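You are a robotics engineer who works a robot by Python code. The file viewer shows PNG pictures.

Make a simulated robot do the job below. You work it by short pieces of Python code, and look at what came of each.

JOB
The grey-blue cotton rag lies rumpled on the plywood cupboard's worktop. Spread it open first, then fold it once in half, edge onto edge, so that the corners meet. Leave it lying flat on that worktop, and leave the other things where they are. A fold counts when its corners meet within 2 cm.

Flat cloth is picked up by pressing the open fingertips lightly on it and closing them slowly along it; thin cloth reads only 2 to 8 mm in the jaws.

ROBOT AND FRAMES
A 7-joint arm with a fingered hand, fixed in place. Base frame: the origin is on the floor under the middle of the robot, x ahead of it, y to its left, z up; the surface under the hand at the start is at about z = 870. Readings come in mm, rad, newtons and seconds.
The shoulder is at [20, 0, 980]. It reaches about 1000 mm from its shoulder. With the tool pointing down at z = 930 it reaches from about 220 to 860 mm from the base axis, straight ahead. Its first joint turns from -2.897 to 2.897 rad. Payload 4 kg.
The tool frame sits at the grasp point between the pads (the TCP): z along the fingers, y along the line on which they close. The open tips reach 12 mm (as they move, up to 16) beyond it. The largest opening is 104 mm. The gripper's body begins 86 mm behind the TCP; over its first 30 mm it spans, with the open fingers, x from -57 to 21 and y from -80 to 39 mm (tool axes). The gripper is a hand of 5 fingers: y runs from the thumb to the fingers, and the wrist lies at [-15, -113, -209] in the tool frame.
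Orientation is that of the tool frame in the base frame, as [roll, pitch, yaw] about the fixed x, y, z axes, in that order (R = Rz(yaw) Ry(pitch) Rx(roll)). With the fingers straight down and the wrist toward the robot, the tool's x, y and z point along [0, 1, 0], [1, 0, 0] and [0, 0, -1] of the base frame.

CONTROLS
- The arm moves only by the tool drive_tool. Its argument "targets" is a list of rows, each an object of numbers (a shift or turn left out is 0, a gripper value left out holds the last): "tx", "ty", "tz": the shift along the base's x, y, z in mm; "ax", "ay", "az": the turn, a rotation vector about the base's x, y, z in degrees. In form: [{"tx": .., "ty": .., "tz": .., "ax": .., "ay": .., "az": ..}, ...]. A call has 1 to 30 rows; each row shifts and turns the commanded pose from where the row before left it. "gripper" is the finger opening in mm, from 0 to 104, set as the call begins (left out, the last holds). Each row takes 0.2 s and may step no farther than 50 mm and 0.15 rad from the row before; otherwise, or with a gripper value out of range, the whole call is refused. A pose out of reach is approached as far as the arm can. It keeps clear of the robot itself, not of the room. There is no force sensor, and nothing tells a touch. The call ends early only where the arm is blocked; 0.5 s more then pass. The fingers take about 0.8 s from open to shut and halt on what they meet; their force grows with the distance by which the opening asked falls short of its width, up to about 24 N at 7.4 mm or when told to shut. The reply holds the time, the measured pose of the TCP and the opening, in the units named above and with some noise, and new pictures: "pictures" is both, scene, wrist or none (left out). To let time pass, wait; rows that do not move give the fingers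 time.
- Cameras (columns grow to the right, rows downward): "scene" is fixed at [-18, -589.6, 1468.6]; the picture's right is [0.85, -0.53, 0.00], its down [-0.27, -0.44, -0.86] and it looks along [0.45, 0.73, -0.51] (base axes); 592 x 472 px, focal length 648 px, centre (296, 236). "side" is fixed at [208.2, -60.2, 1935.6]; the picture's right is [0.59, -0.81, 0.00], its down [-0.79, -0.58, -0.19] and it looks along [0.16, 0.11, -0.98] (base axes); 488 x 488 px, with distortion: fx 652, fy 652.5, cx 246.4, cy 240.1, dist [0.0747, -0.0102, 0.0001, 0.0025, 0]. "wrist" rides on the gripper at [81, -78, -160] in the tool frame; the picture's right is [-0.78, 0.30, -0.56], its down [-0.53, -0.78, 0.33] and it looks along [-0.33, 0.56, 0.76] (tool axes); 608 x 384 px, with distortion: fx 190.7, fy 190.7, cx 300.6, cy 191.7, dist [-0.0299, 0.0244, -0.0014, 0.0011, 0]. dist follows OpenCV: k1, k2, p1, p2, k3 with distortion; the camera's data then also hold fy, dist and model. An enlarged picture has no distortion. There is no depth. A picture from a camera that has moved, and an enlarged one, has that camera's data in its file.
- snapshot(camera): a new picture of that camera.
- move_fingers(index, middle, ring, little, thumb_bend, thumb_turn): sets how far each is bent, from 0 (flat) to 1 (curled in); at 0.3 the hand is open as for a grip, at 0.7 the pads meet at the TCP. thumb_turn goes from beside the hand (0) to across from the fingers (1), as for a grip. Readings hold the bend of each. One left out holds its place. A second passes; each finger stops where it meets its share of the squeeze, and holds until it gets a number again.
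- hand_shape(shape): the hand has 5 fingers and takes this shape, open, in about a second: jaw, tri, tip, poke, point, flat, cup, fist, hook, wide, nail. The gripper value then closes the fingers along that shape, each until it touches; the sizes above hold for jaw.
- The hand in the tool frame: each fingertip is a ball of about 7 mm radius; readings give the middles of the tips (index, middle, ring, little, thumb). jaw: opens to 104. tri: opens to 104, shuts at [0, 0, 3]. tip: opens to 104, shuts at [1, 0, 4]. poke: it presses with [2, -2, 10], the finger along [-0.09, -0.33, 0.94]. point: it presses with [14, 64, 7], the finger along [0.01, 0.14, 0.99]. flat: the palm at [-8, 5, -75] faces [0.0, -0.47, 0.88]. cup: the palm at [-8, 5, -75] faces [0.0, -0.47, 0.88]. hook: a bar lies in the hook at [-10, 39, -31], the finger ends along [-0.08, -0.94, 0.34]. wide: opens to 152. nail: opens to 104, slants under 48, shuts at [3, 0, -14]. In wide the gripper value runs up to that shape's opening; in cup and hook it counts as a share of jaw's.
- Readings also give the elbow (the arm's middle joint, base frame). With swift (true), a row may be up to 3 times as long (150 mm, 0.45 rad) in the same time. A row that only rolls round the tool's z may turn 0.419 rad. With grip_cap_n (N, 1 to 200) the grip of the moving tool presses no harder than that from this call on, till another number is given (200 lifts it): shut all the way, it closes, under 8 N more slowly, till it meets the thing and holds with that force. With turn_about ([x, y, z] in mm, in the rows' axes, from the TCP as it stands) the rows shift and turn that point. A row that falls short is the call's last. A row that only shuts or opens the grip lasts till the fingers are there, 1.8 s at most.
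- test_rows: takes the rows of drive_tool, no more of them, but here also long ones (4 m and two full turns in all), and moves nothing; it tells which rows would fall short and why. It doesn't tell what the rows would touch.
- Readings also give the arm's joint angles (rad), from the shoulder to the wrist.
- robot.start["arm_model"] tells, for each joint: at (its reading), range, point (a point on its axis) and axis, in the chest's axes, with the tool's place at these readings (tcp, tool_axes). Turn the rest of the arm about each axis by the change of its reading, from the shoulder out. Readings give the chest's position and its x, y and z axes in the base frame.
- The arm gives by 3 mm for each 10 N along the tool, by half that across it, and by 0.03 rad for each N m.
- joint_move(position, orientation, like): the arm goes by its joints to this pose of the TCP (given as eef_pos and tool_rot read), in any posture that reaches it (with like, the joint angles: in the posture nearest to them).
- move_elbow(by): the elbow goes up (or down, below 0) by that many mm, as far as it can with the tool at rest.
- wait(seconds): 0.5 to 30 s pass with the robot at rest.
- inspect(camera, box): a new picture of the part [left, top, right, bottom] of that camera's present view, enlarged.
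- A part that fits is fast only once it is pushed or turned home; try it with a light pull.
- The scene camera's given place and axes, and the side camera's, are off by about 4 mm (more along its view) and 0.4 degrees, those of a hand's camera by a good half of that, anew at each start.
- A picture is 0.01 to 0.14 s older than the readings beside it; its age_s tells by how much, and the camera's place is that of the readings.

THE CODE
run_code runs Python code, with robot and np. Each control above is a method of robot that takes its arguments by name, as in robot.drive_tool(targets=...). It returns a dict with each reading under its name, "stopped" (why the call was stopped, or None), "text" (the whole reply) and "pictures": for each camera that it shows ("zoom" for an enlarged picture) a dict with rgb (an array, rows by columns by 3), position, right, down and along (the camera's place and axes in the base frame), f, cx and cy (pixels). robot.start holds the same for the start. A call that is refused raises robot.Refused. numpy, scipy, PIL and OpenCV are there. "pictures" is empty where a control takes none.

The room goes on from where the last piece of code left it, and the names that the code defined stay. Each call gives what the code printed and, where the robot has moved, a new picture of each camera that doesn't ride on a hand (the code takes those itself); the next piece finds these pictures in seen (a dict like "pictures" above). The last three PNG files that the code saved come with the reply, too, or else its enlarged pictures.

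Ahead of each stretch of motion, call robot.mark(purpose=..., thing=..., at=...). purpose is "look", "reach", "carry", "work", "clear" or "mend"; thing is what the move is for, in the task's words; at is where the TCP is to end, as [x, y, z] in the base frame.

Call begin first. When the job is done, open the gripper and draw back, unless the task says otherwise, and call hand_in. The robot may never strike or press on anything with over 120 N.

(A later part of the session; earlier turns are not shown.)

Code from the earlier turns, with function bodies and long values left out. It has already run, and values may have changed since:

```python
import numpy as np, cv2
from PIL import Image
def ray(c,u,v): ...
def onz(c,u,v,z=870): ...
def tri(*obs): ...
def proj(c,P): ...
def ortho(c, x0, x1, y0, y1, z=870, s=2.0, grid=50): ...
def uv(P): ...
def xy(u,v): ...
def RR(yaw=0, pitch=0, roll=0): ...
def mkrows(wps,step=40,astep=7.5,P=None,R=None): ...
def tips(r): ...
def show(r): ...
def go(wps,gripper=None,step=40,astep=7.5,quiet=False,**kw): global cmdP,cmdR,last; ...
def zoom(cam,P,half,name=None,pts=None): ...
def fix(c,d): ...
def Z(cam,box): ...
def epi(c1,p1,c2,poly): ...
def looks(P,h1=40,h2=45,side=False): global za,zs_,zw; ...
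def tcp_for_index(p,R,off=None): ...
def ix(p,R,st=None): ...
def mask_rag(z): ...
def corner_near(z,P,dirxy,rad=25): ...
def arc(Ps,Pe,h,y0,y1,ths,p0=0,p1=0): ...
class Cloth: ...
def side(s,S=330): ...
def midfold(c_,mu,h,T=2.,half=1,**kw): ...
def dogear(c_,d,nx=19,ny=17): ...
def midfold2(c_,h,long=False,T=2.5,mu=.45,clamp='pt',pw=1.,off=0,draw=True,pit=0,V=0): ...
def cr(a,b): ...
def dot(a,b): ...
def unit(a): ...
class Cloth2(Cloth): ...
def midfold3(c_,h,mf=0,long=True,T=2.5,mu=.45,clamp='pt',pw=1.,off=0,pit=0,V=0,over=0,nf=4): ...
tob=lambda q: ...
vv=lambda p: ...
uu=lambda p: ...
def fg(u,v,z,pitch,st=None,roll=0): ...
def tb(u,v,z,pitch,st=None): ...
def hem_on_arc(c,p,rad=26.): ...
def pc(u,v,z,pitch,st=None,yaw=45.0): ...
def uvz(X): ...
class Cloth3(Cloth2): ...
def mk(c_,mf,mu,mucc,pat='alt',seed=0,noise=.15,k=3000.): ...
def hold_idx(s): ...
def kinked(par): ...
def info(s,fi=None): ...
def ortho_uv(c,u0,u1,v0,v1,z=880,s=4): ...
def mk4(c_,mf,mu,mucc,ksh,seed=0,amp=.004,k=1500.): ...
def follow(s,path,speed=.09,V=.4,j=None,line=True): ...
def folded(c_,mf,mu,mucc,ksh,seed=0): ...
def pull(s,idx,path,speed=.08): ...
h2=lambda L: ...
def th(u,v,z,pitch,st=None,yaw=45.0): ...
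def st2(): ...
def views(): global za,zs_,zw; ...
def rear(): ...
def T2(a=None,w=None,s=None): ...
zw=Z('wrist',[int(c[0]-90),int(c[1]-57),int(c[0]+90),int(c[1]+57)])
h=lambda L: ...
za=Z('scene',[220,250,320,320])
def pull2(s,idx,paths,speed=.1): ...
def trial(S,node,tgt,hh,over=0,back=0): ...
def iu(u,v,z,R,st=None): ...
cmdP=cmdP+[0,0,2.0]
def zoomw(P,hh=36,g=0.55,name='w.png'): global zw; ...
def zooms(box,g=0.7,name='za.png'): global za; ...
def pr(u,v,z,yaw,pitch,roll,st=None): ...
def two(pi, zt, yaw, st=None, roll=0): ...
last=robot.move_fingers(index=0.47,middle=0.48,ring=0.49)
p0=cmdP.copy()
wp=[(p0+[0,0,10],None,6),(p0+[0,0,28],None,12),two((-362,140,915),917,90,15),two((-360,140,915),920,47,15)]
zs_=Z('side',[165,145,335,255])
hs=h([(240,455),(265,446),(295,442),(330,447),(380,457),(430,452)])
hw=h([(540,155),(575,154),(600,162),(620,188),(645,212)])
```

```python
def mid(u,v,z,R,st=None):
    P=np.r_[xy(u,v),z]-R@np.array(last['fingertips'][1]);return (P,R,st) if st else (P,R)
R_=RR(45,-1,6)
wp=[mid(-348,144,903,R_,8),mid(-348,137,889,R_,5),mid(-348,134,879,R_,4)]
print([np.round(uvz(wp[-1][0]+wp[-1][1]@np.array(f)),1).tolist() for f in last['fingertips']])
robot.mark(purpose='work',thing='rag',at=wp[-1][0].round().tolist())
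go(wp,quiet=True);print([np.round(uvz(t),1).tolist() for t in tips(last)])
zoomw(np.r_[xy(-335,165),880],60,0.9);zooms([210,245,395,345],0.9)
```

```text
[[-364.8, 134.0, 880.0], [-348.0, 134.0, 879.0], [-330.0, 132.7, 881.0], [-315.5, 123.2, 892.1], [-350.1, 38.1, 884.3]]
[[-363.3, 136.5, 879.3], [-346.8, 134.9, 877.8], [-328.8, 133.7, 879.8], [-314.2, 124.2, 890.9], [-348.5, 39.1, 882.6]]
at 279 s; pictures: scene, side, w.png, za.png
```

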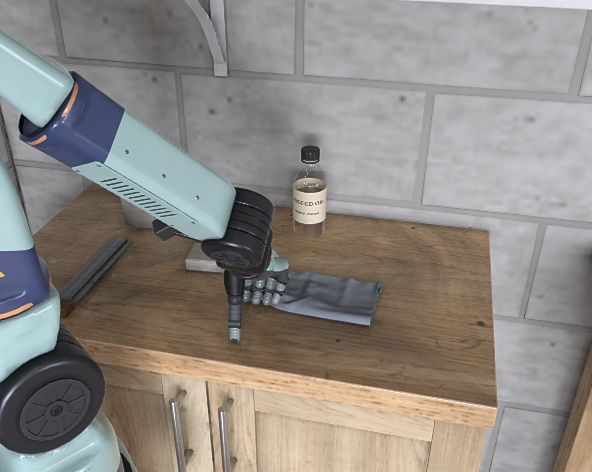

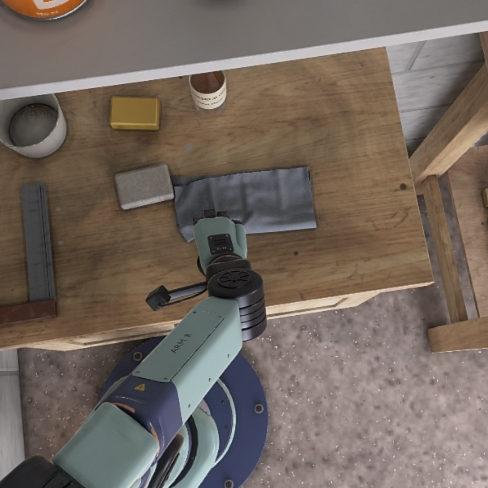

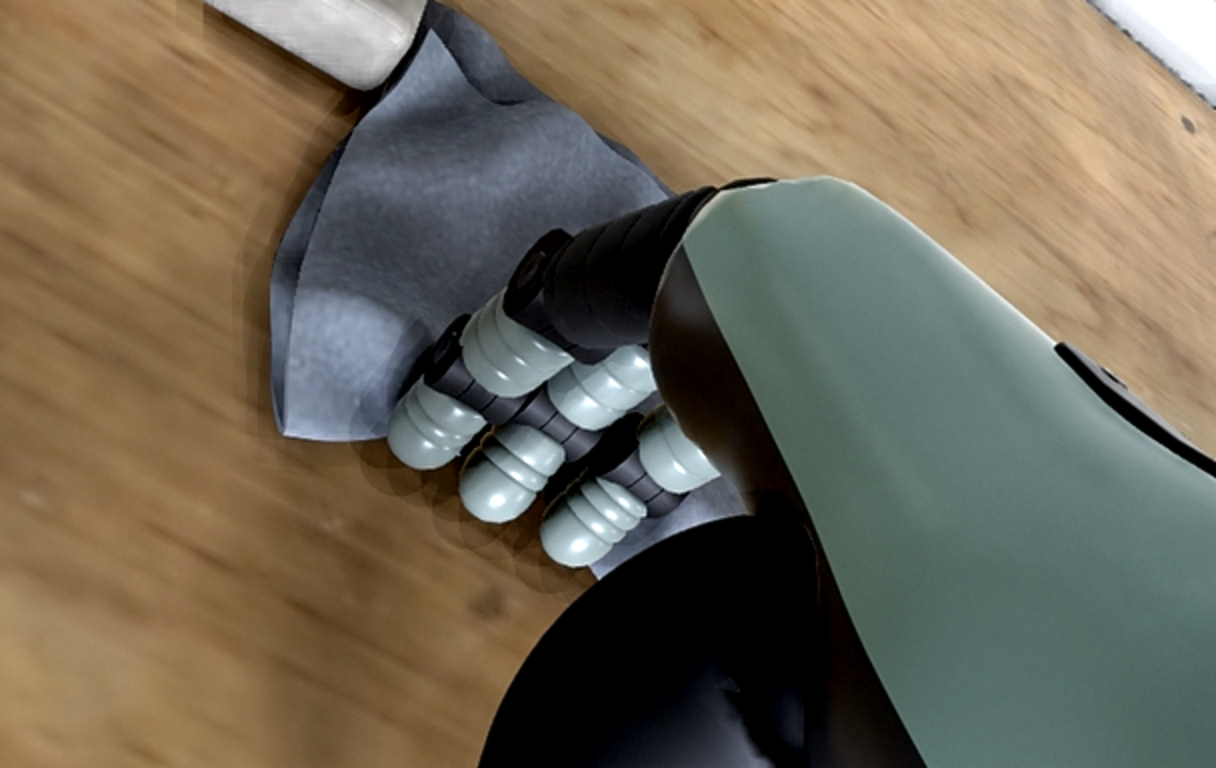

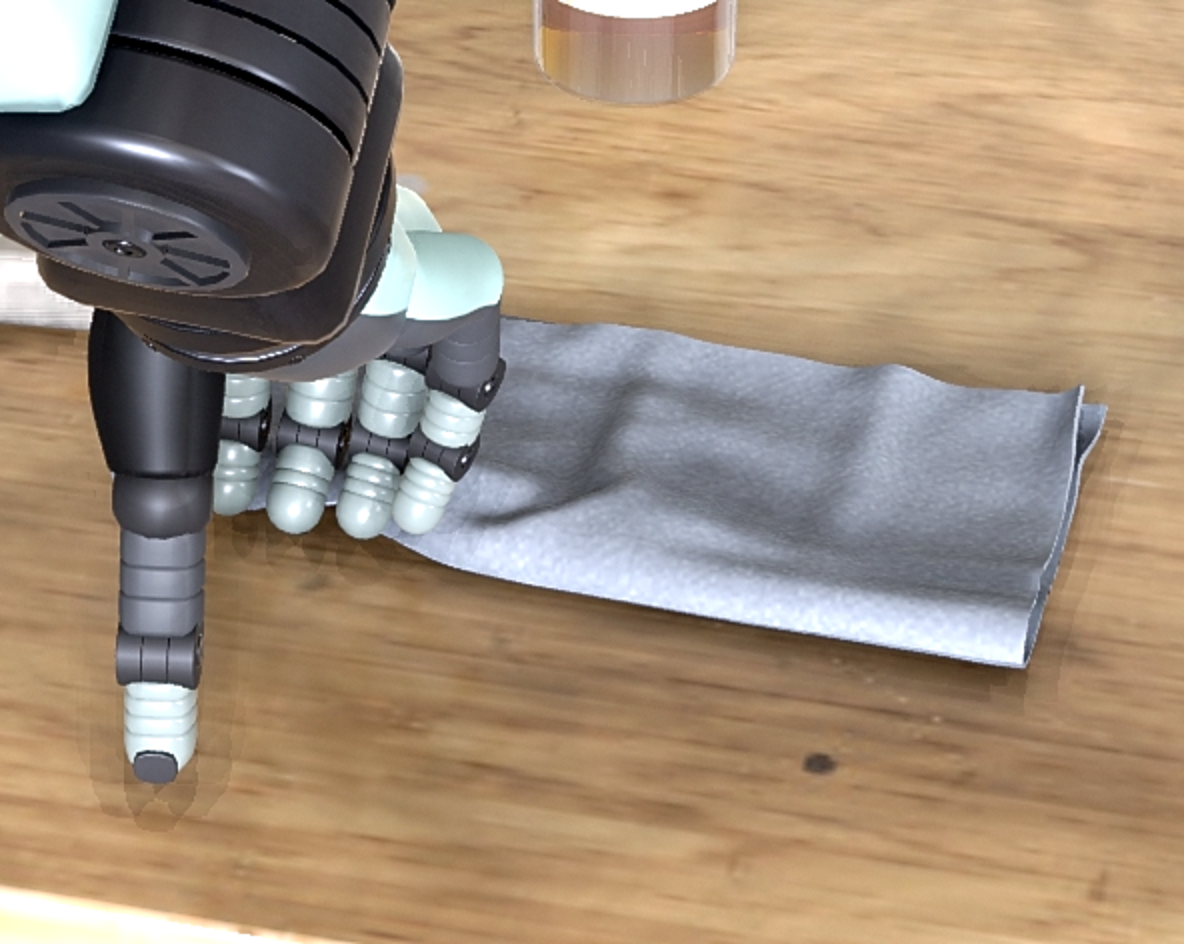

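```python
wp=[mid(-348,132,890,R_,6),mid(-340,135,915,R_,12),mid(-262,170,915,RR(45,-3,4),25)]
robot.mark(purpose='reach',thing='rag',at=wp[-1][0].round().tolist())
go(wp,quiet=True);print([np.round(uvz(t),1).tolist() for t in tips(last)])
zoomw(np.r_[xy(-345,175),880],50,0.9);zooms([210,255,310,330],0.9)
zs_=Z('side',[165,155,265,255]);Image.fromarray((255*(zs_['rgb']/255.)**0.7).astype(np.uint8)).resize((976,976),Image.BICUBIC).save('zb.png')
```

```text
[[-276.0, 174.0, 914.3], [-259.3, 172.4, 913.0], [-241.6, 171.3, 916.1], [-227.4, 162.1, 928.0], [-261.5, 76.7, 921.7]]
at 281 s; pictures: scene, side, w.png, za.png, zb.png
```

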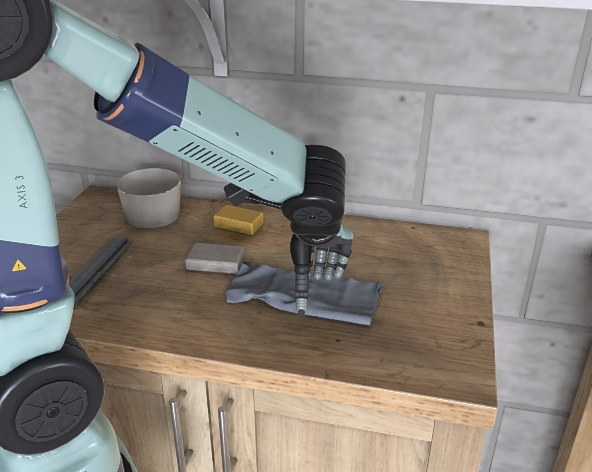

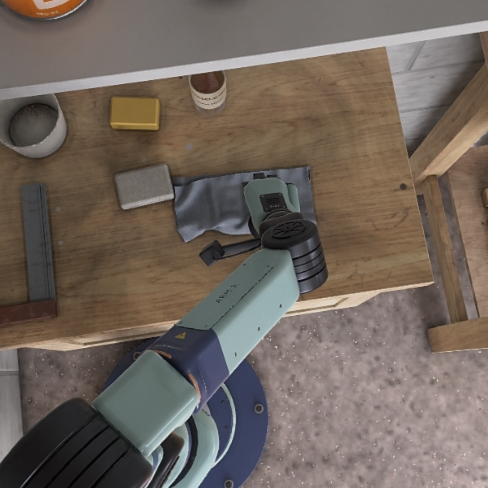

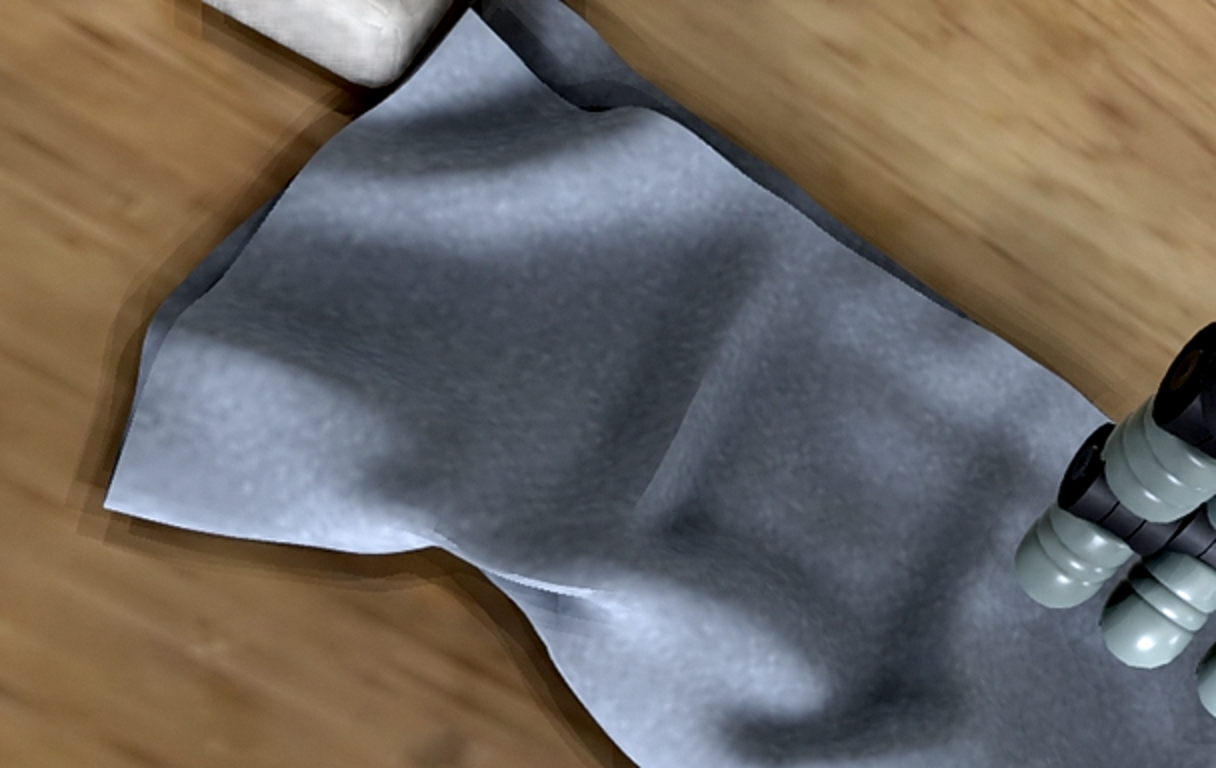

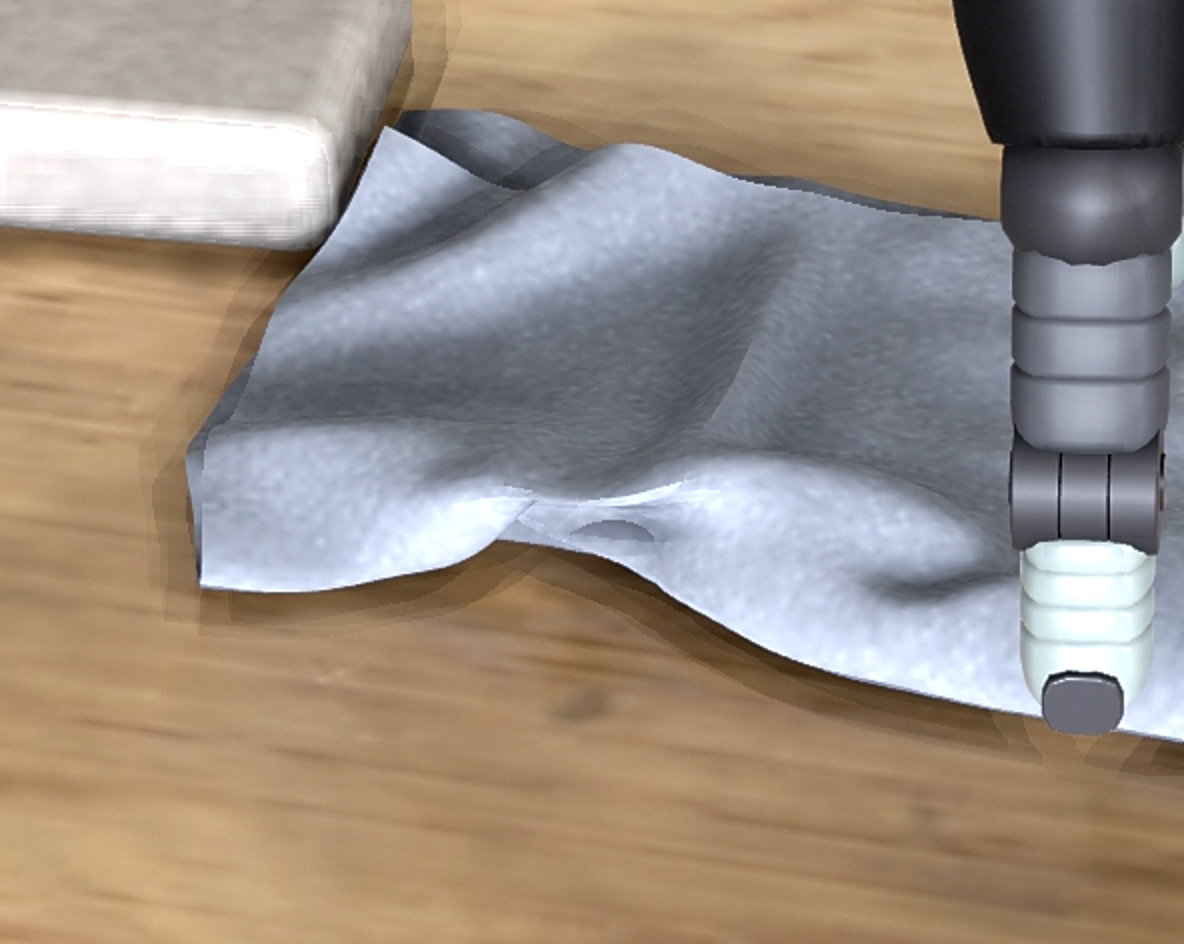

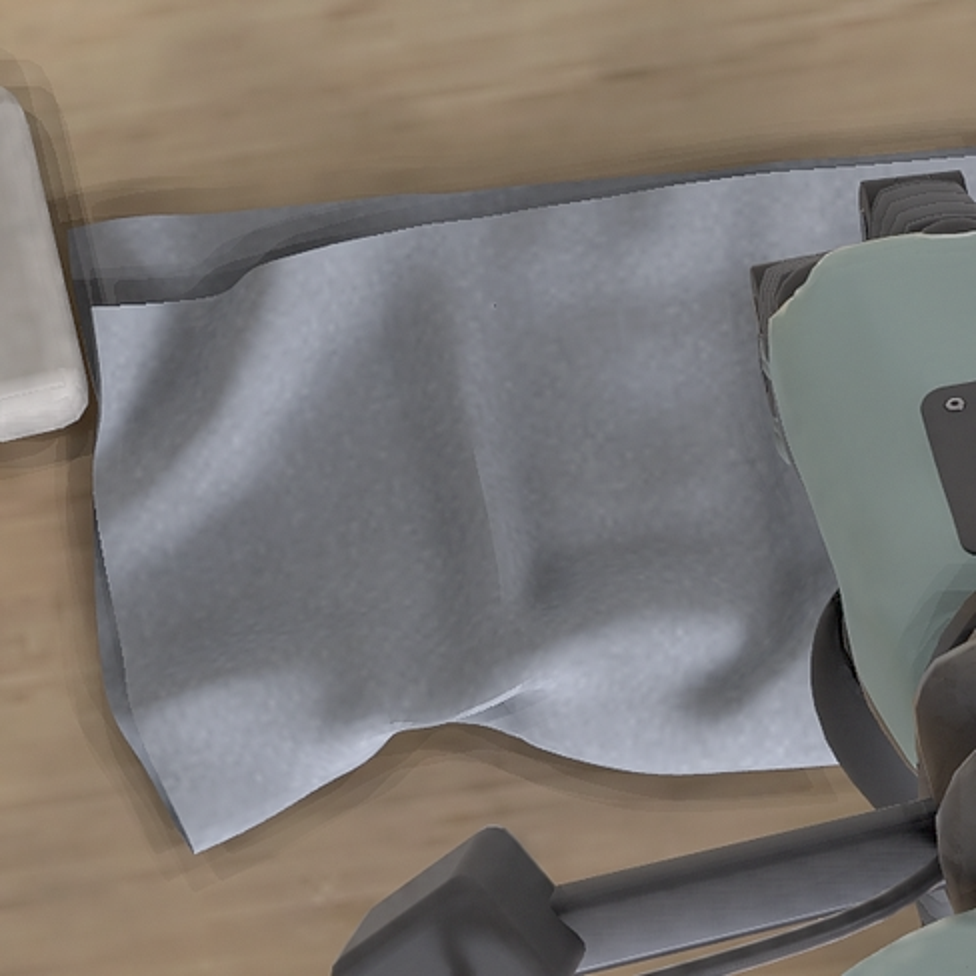

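```python
R_=RR(45,-2,5)
wp=[mid(-232,175,897,R_,20),mid(-230,175,884,R_,7),mid(-230,175,879.2,R_,4)]
robot.mark(purpose='mend',thing='rag',at=mid(-202,174,879.2,R_)[0].round().tolist())
go(wp,quiet=True);print([np.round(uvz(t),1).tolist() for t in tips(last)])
zm=tips(last)[1][2]
dz=-max(0,zm-879.6)
go([mid(-230,175,879.2+dz,R_),mid(-202,174,879.2+dz,R_,6)],quiet=True);print([np.round(uvz(t),1).tolist() for t in tips(last)])
zoomw(np.r_[xy(-310,175),880],60,0.9);zooms([215,255,410,345],0.9)
zs_=Z('side',[165,145,345,265]);Image.fromarray((255*(zs_['rgb']/255.)**0.7).astype(np.uint8)).resize((976,976),Image.BICUBIC).save('zb.png')
```

```text
[[-246.3, 177.8, 879.5], [-228.8, 176.2, 878.6], [-211.9, 175.0, 880.5], [-197.5, 165.8, 892.0], [-231.6, 80.4, 885.1]]
[[-219.6, 177.0, 880.2], [-203.4, 174.4, 879.3], [-185.1, 174.3, 881.3], [-170.7, 165.0, 892.8], [-204.6, 79.6, 885.5]]
at 284 s; pictures: scene, side, w.png, za.png, zb.png
```

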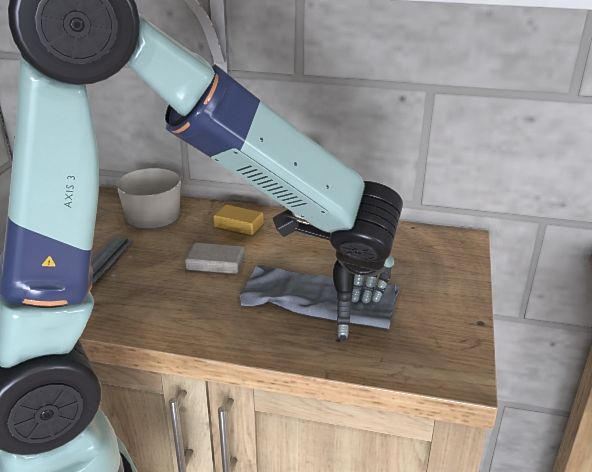

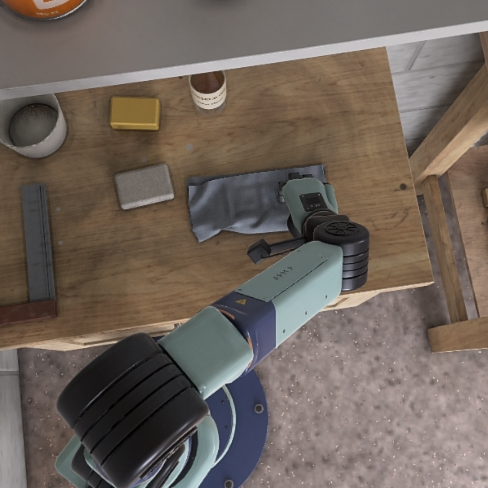

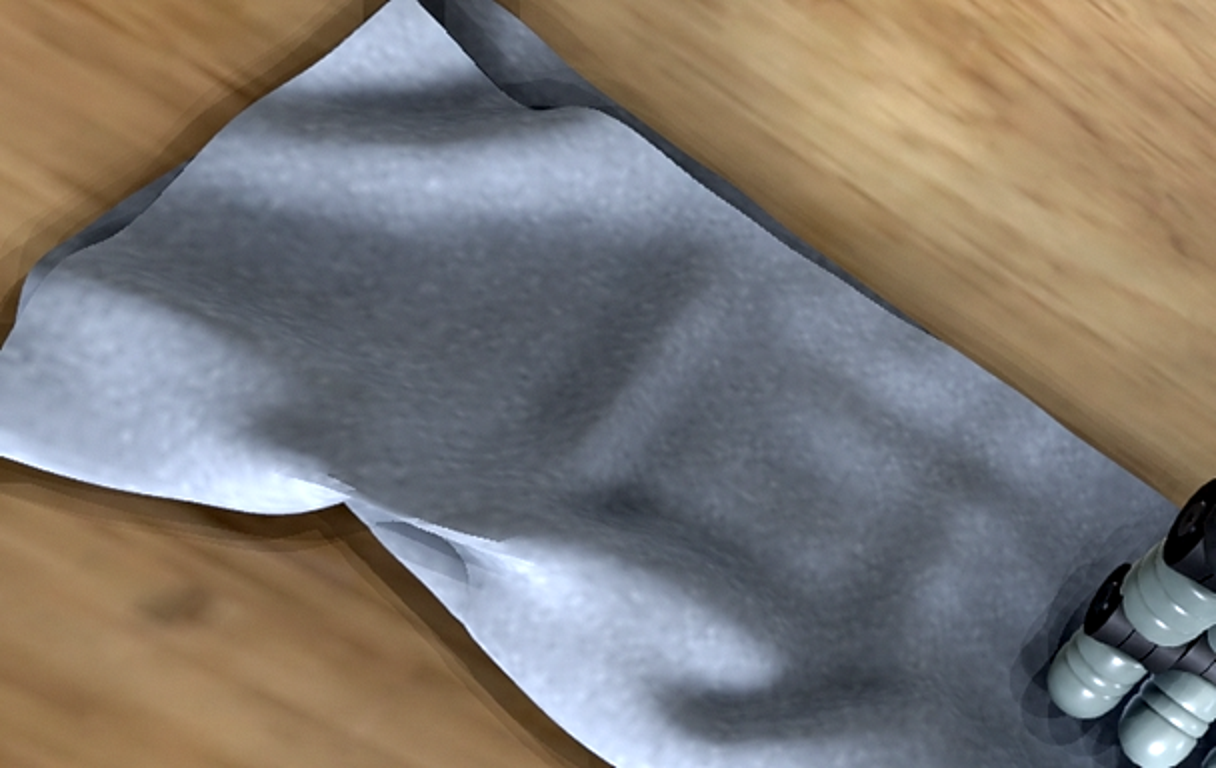

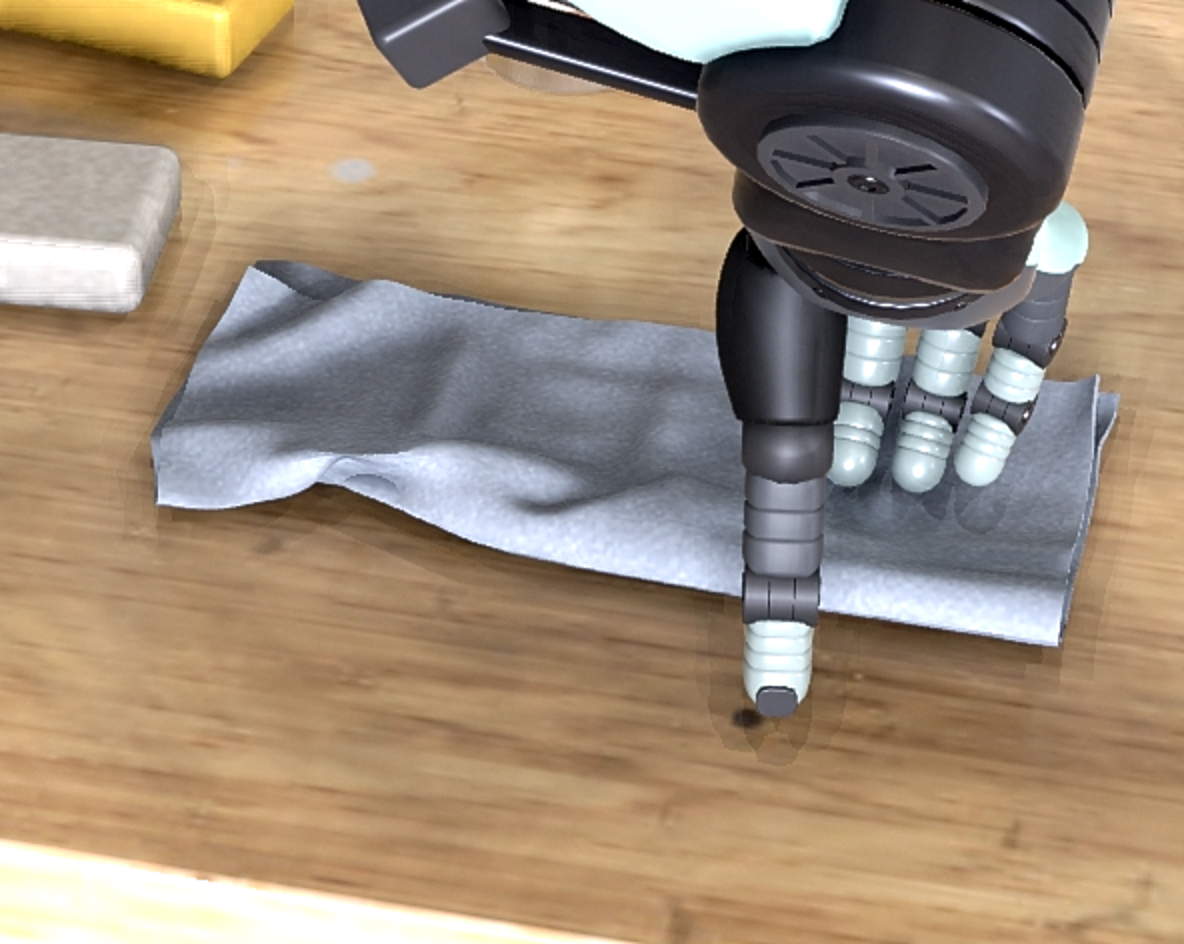

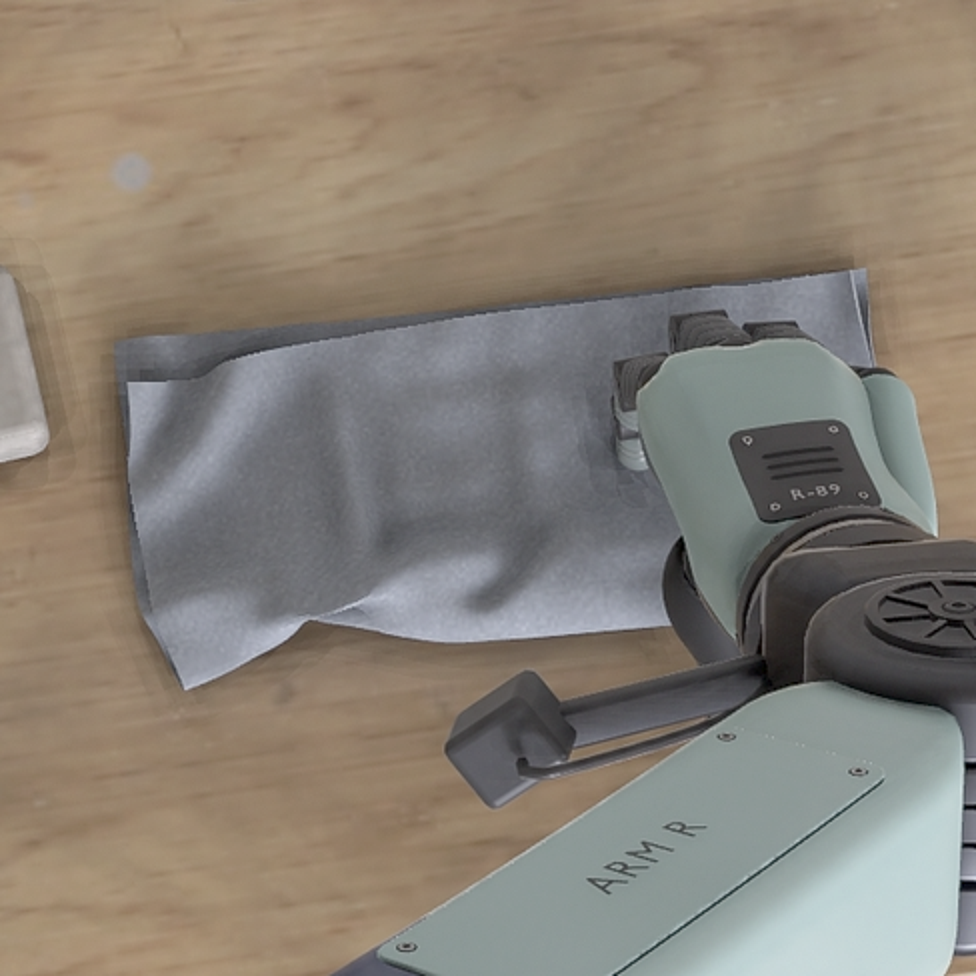

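```python
print('L',T2((157,504),None,(185,689)))
for p in [(148,620),(240,662),(310,620),(370,630),(450,643),(560,635),(660,626)]: print(p,np.round(uvz(onz(zs_,p[0]/2,p[1]/2,878)),1))
for p in [(230,509),(317,484),(400,513),(500,552),(640,580)]: print('scene',p,np.round(uvz(onz(za,p[0]/2,p[1]/2,874)),1))
print('C',T2((250,266),None,(127,381)),'D',T2((257,261),None,(114,341)))
p0=cmdP.copy()
wp=[(p0+[0,0,10],None,6),(p0+[0,0,30],None,12)]
robot.mark(purpose='mend',thing='rag',at=np.r_[xy(-315,133),905].round().tolist())
go(wp,quiet=True)
wp=[pr(-265,140,915,85,0,0,22),pr(-314,133,905,134,0,0,22)]
go(wp,gripper=68,quiet=True);st2();print(last['fingertips'])
zoomw(np.r_[xy(-315,150),880],60,0.9);zooms([225,265,345,345],0.9)
```

```text
L (array([-366.9,  123.9,  874.6]), [1.0, 1.0])
(148, 620) [-374.2  146.4  878. ]
(240, 662) [-348.2  129.4  878. ]
(310, 620) [-325.3  139.3  878. ]
(370, 630) [-307.6  133.5  878. ]
(450, 643) [-284.  126.  878.]
(560, 635) [-250.4  123.6  878. ]
(660, 626) [-219.8  121.9  878. ]
scene (230, 509) [-349.7  126.6  874. ]
scene (317, 484) [-331.5  141.9  874. ]
scene (400, 513) [-308.   135.2  874. ]
scene (500, 552) [-280.   125.8  874. ]
scene (640, 580) [-244.3  123.3  874. ]
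C (array([-371.7,  220.5,  883.2]), [1.1, 1.1]) D (array([-374.6,  236.5,  874.1]), [1.3, 1.3])
index [-353.   134.9  904. ] thumb [-269.8  133.9  905. ] bend [0.43, 0.93, 0.95, 0.96, 0.45, 0.99] tool [-0.3, 41.4, 4.1] [0.3, -41.8, 2.7] w 68.1 t 288.5
[[-0.3, 41.4, 4.1], [-8.9, -3.6, -47.1], [-25.5, -6.6, -54.8], [-37.4, -8.4, -61.6], [0.3, -41.8, 2.7]]
at 288 s; pictures: scene, side, w.png, za.png
```

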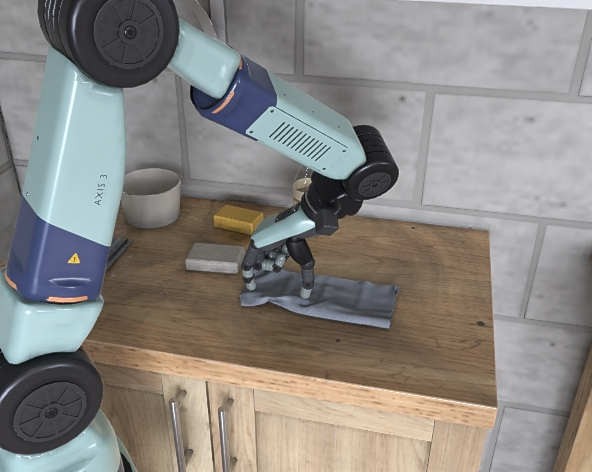

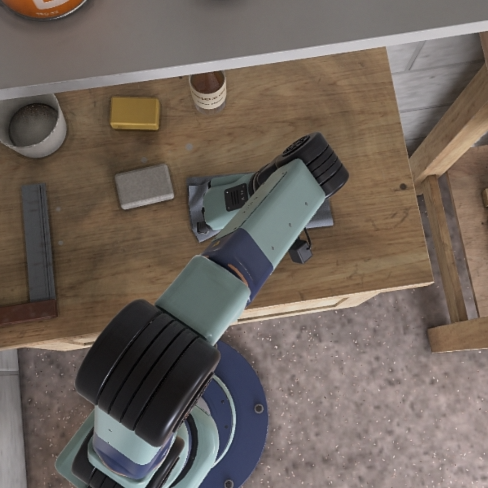

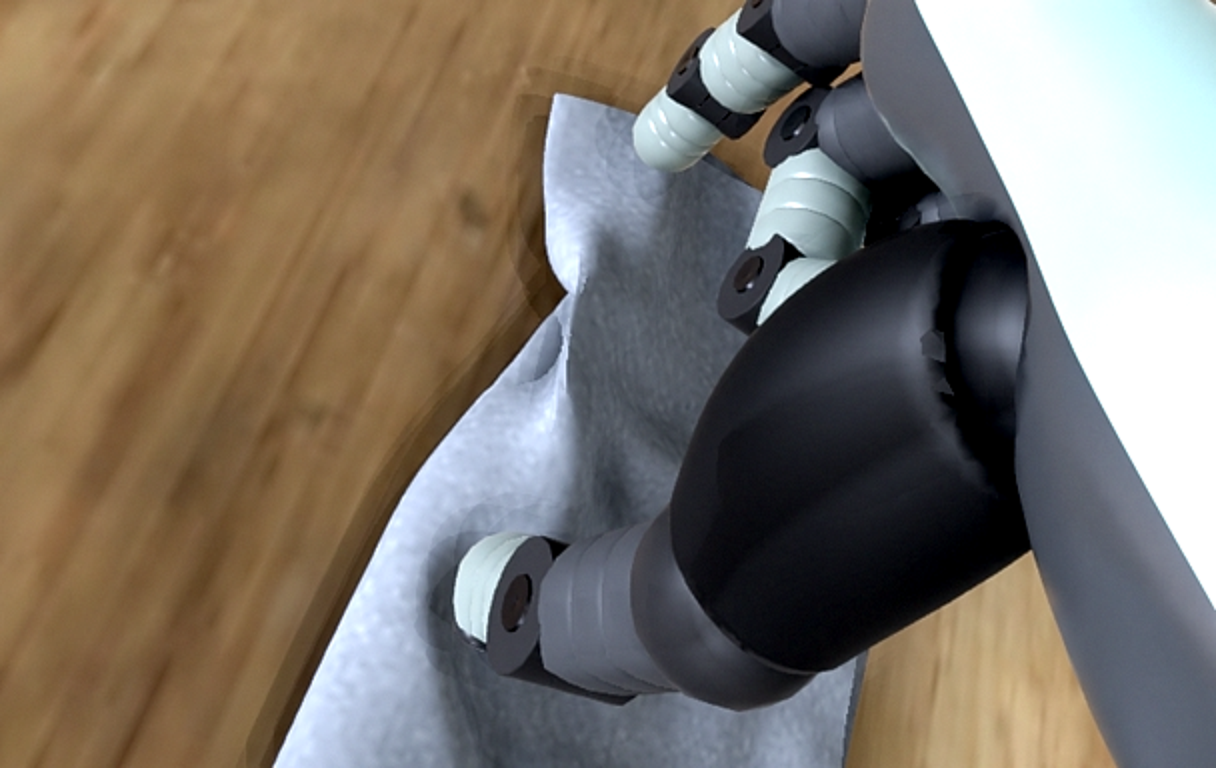

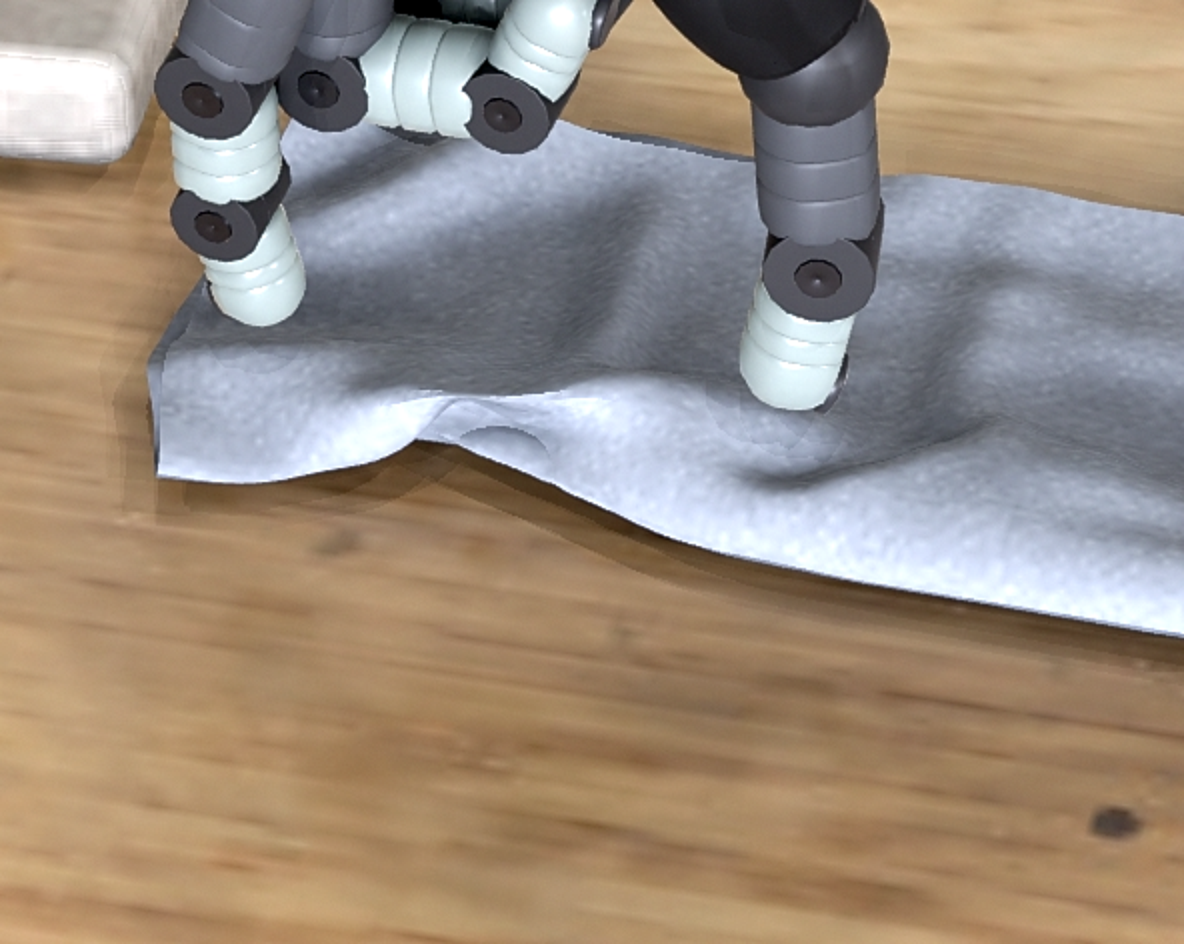

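```python
wp=[two((-361.5,131,888),888,134,9),two((-361.5,131,879.0),878.2,134,4.5)]
robot.mark(purpose='mend',thing='rag',at=wp[-1][0].round().tolist())
go(wp,quiet=True);st2()
zooms([225,265,345,345],0.9,'z0.png')
last=robot.move_fingers(index=0.31);st2()
zoomw(np.r_[xy(-315,150),880],60,0.9);zooms([225,265,345,345],0.9)
```

```text
index [-360.2  132.6  880.2] thumb [-277.   131.8  879.6] bend [0.43, 0.93, 0.95, 0.96, 0.45, 0.99] tool [-0.3, 41.4, 4.1] [0.3, -41.8, 2.7] w 67.6 t 289.9
index [-374.3  126.4  880.7] thumb [-277.   131.8  879.6] bend [0.32, 0.93, 0.95, 0.96, 0.44, 0.99] tool [6.0, 55.5, 3.7] [0.3, -41.8, 2.7] w 83.0 t 291.2
at 291 s; pictures: scene, side, z0.png, w.png, za.png
```

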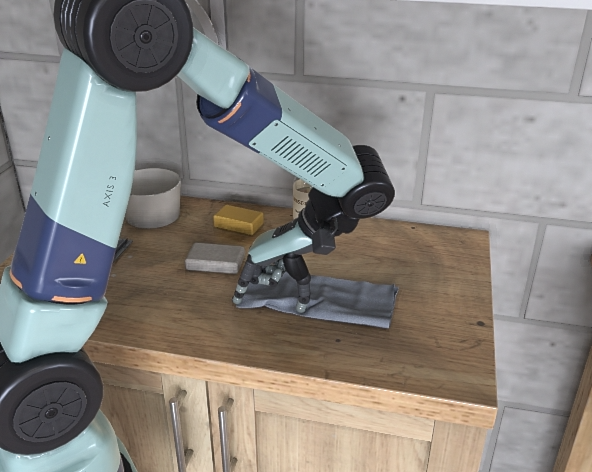

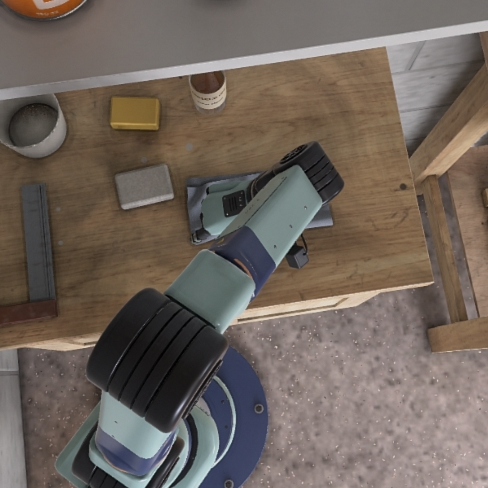

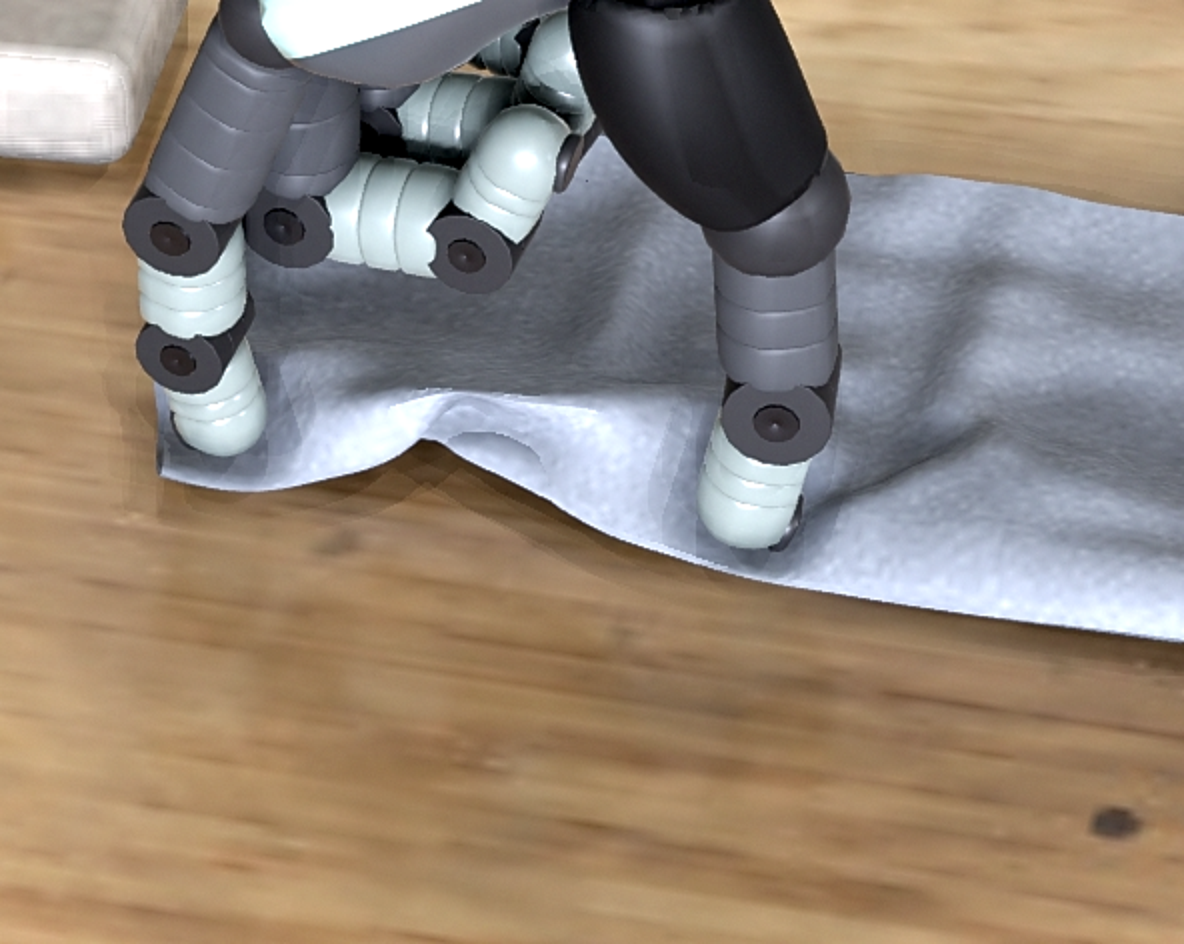

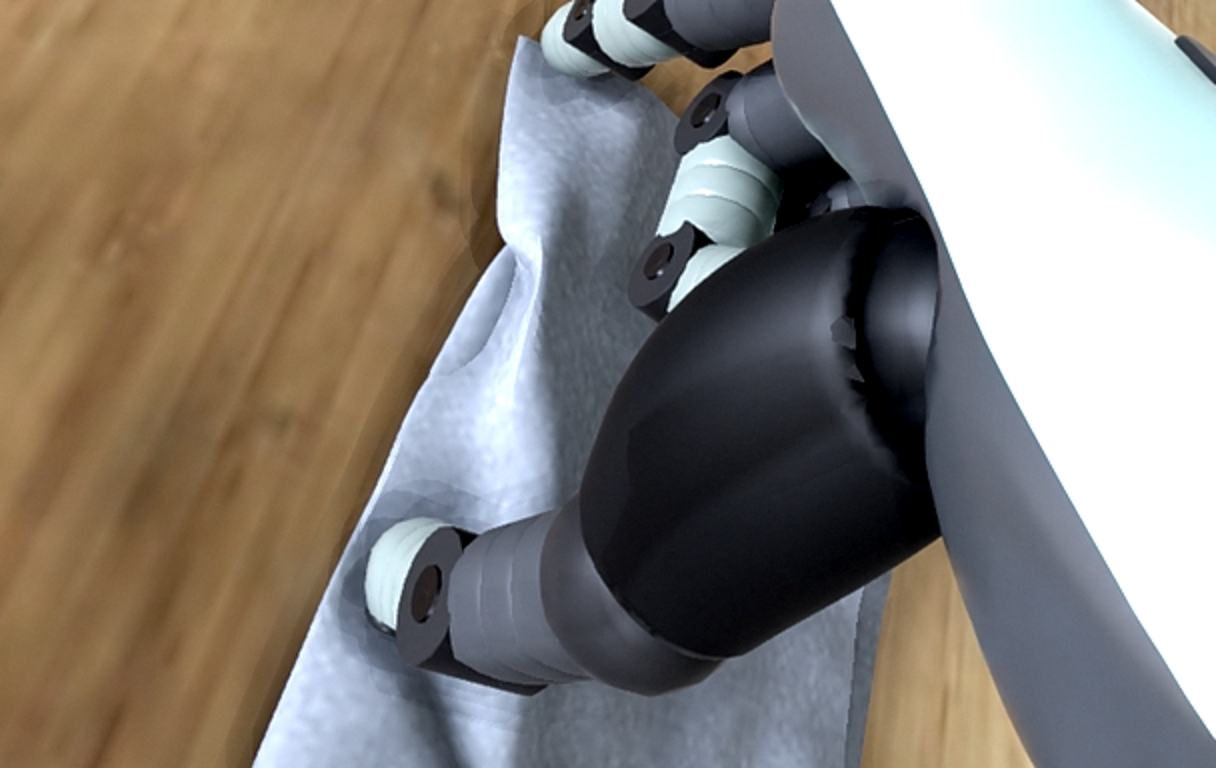

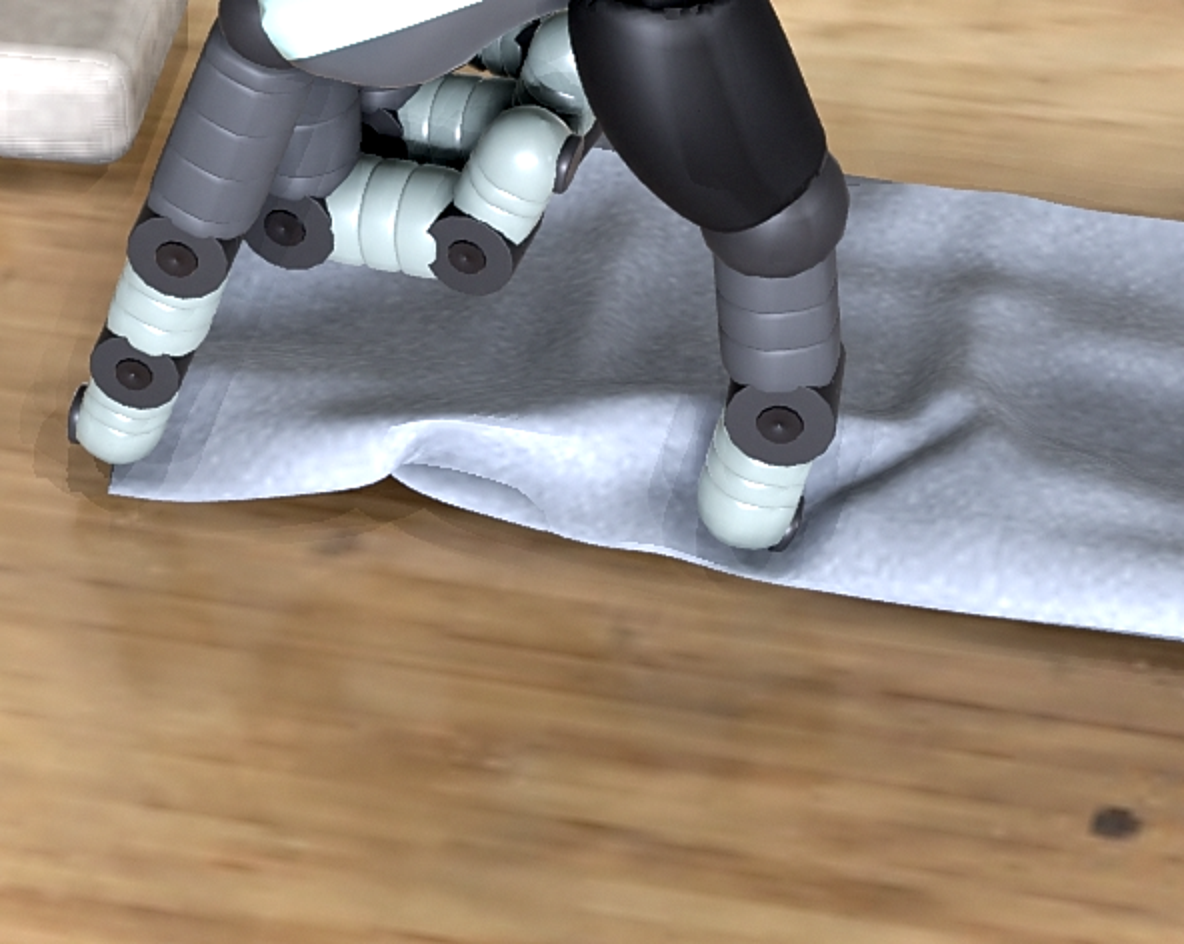

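```python
p0=cmdP.copy()
robot.mark(purpose='reach',thing='rag',at=np.r_[xy(-325,200),915].round().tolist())
go([(p0+[0,0,10],None,6),(p0+[0,0,28],None,14)],quiet=True)
go([pr(-322,200,918,105,0,0,22)],gripper=48,quiet=True);st2();print(last['fingertips'])
zoomw(np.r_[xy(-320,175),880],62,0.9);zooms([228,255,408,345],0.9)
zs_=Z('side',[175,150,345,260]);Image.fromarray((255*(zs_['rgb']/255.)**0.7).astype(np.uint8)).resize((976,976),Image.BICUBIC).save('zb.png')
```

```text
index [-345.4  214.6  917.6] thumb [-292.3  185.1  917.8] bend [0.52, 0.93, 0.95, 0.96, 0.52, 1.0] tool [-0.1, 30.2, 4.1] [-0.2, -30.5, 3.7] w 46.0 t 293.9
[[-0.1, 30.2, 4.1], [-8.9, -3.6, -47.1], [-25.5, -6.6, -54.8], [-36.3, -8.6, -62.5], [-0.2, -30.5, 3.7]]
at 294 s; pictures: scene, side, w.png, za.png, zb.png
```

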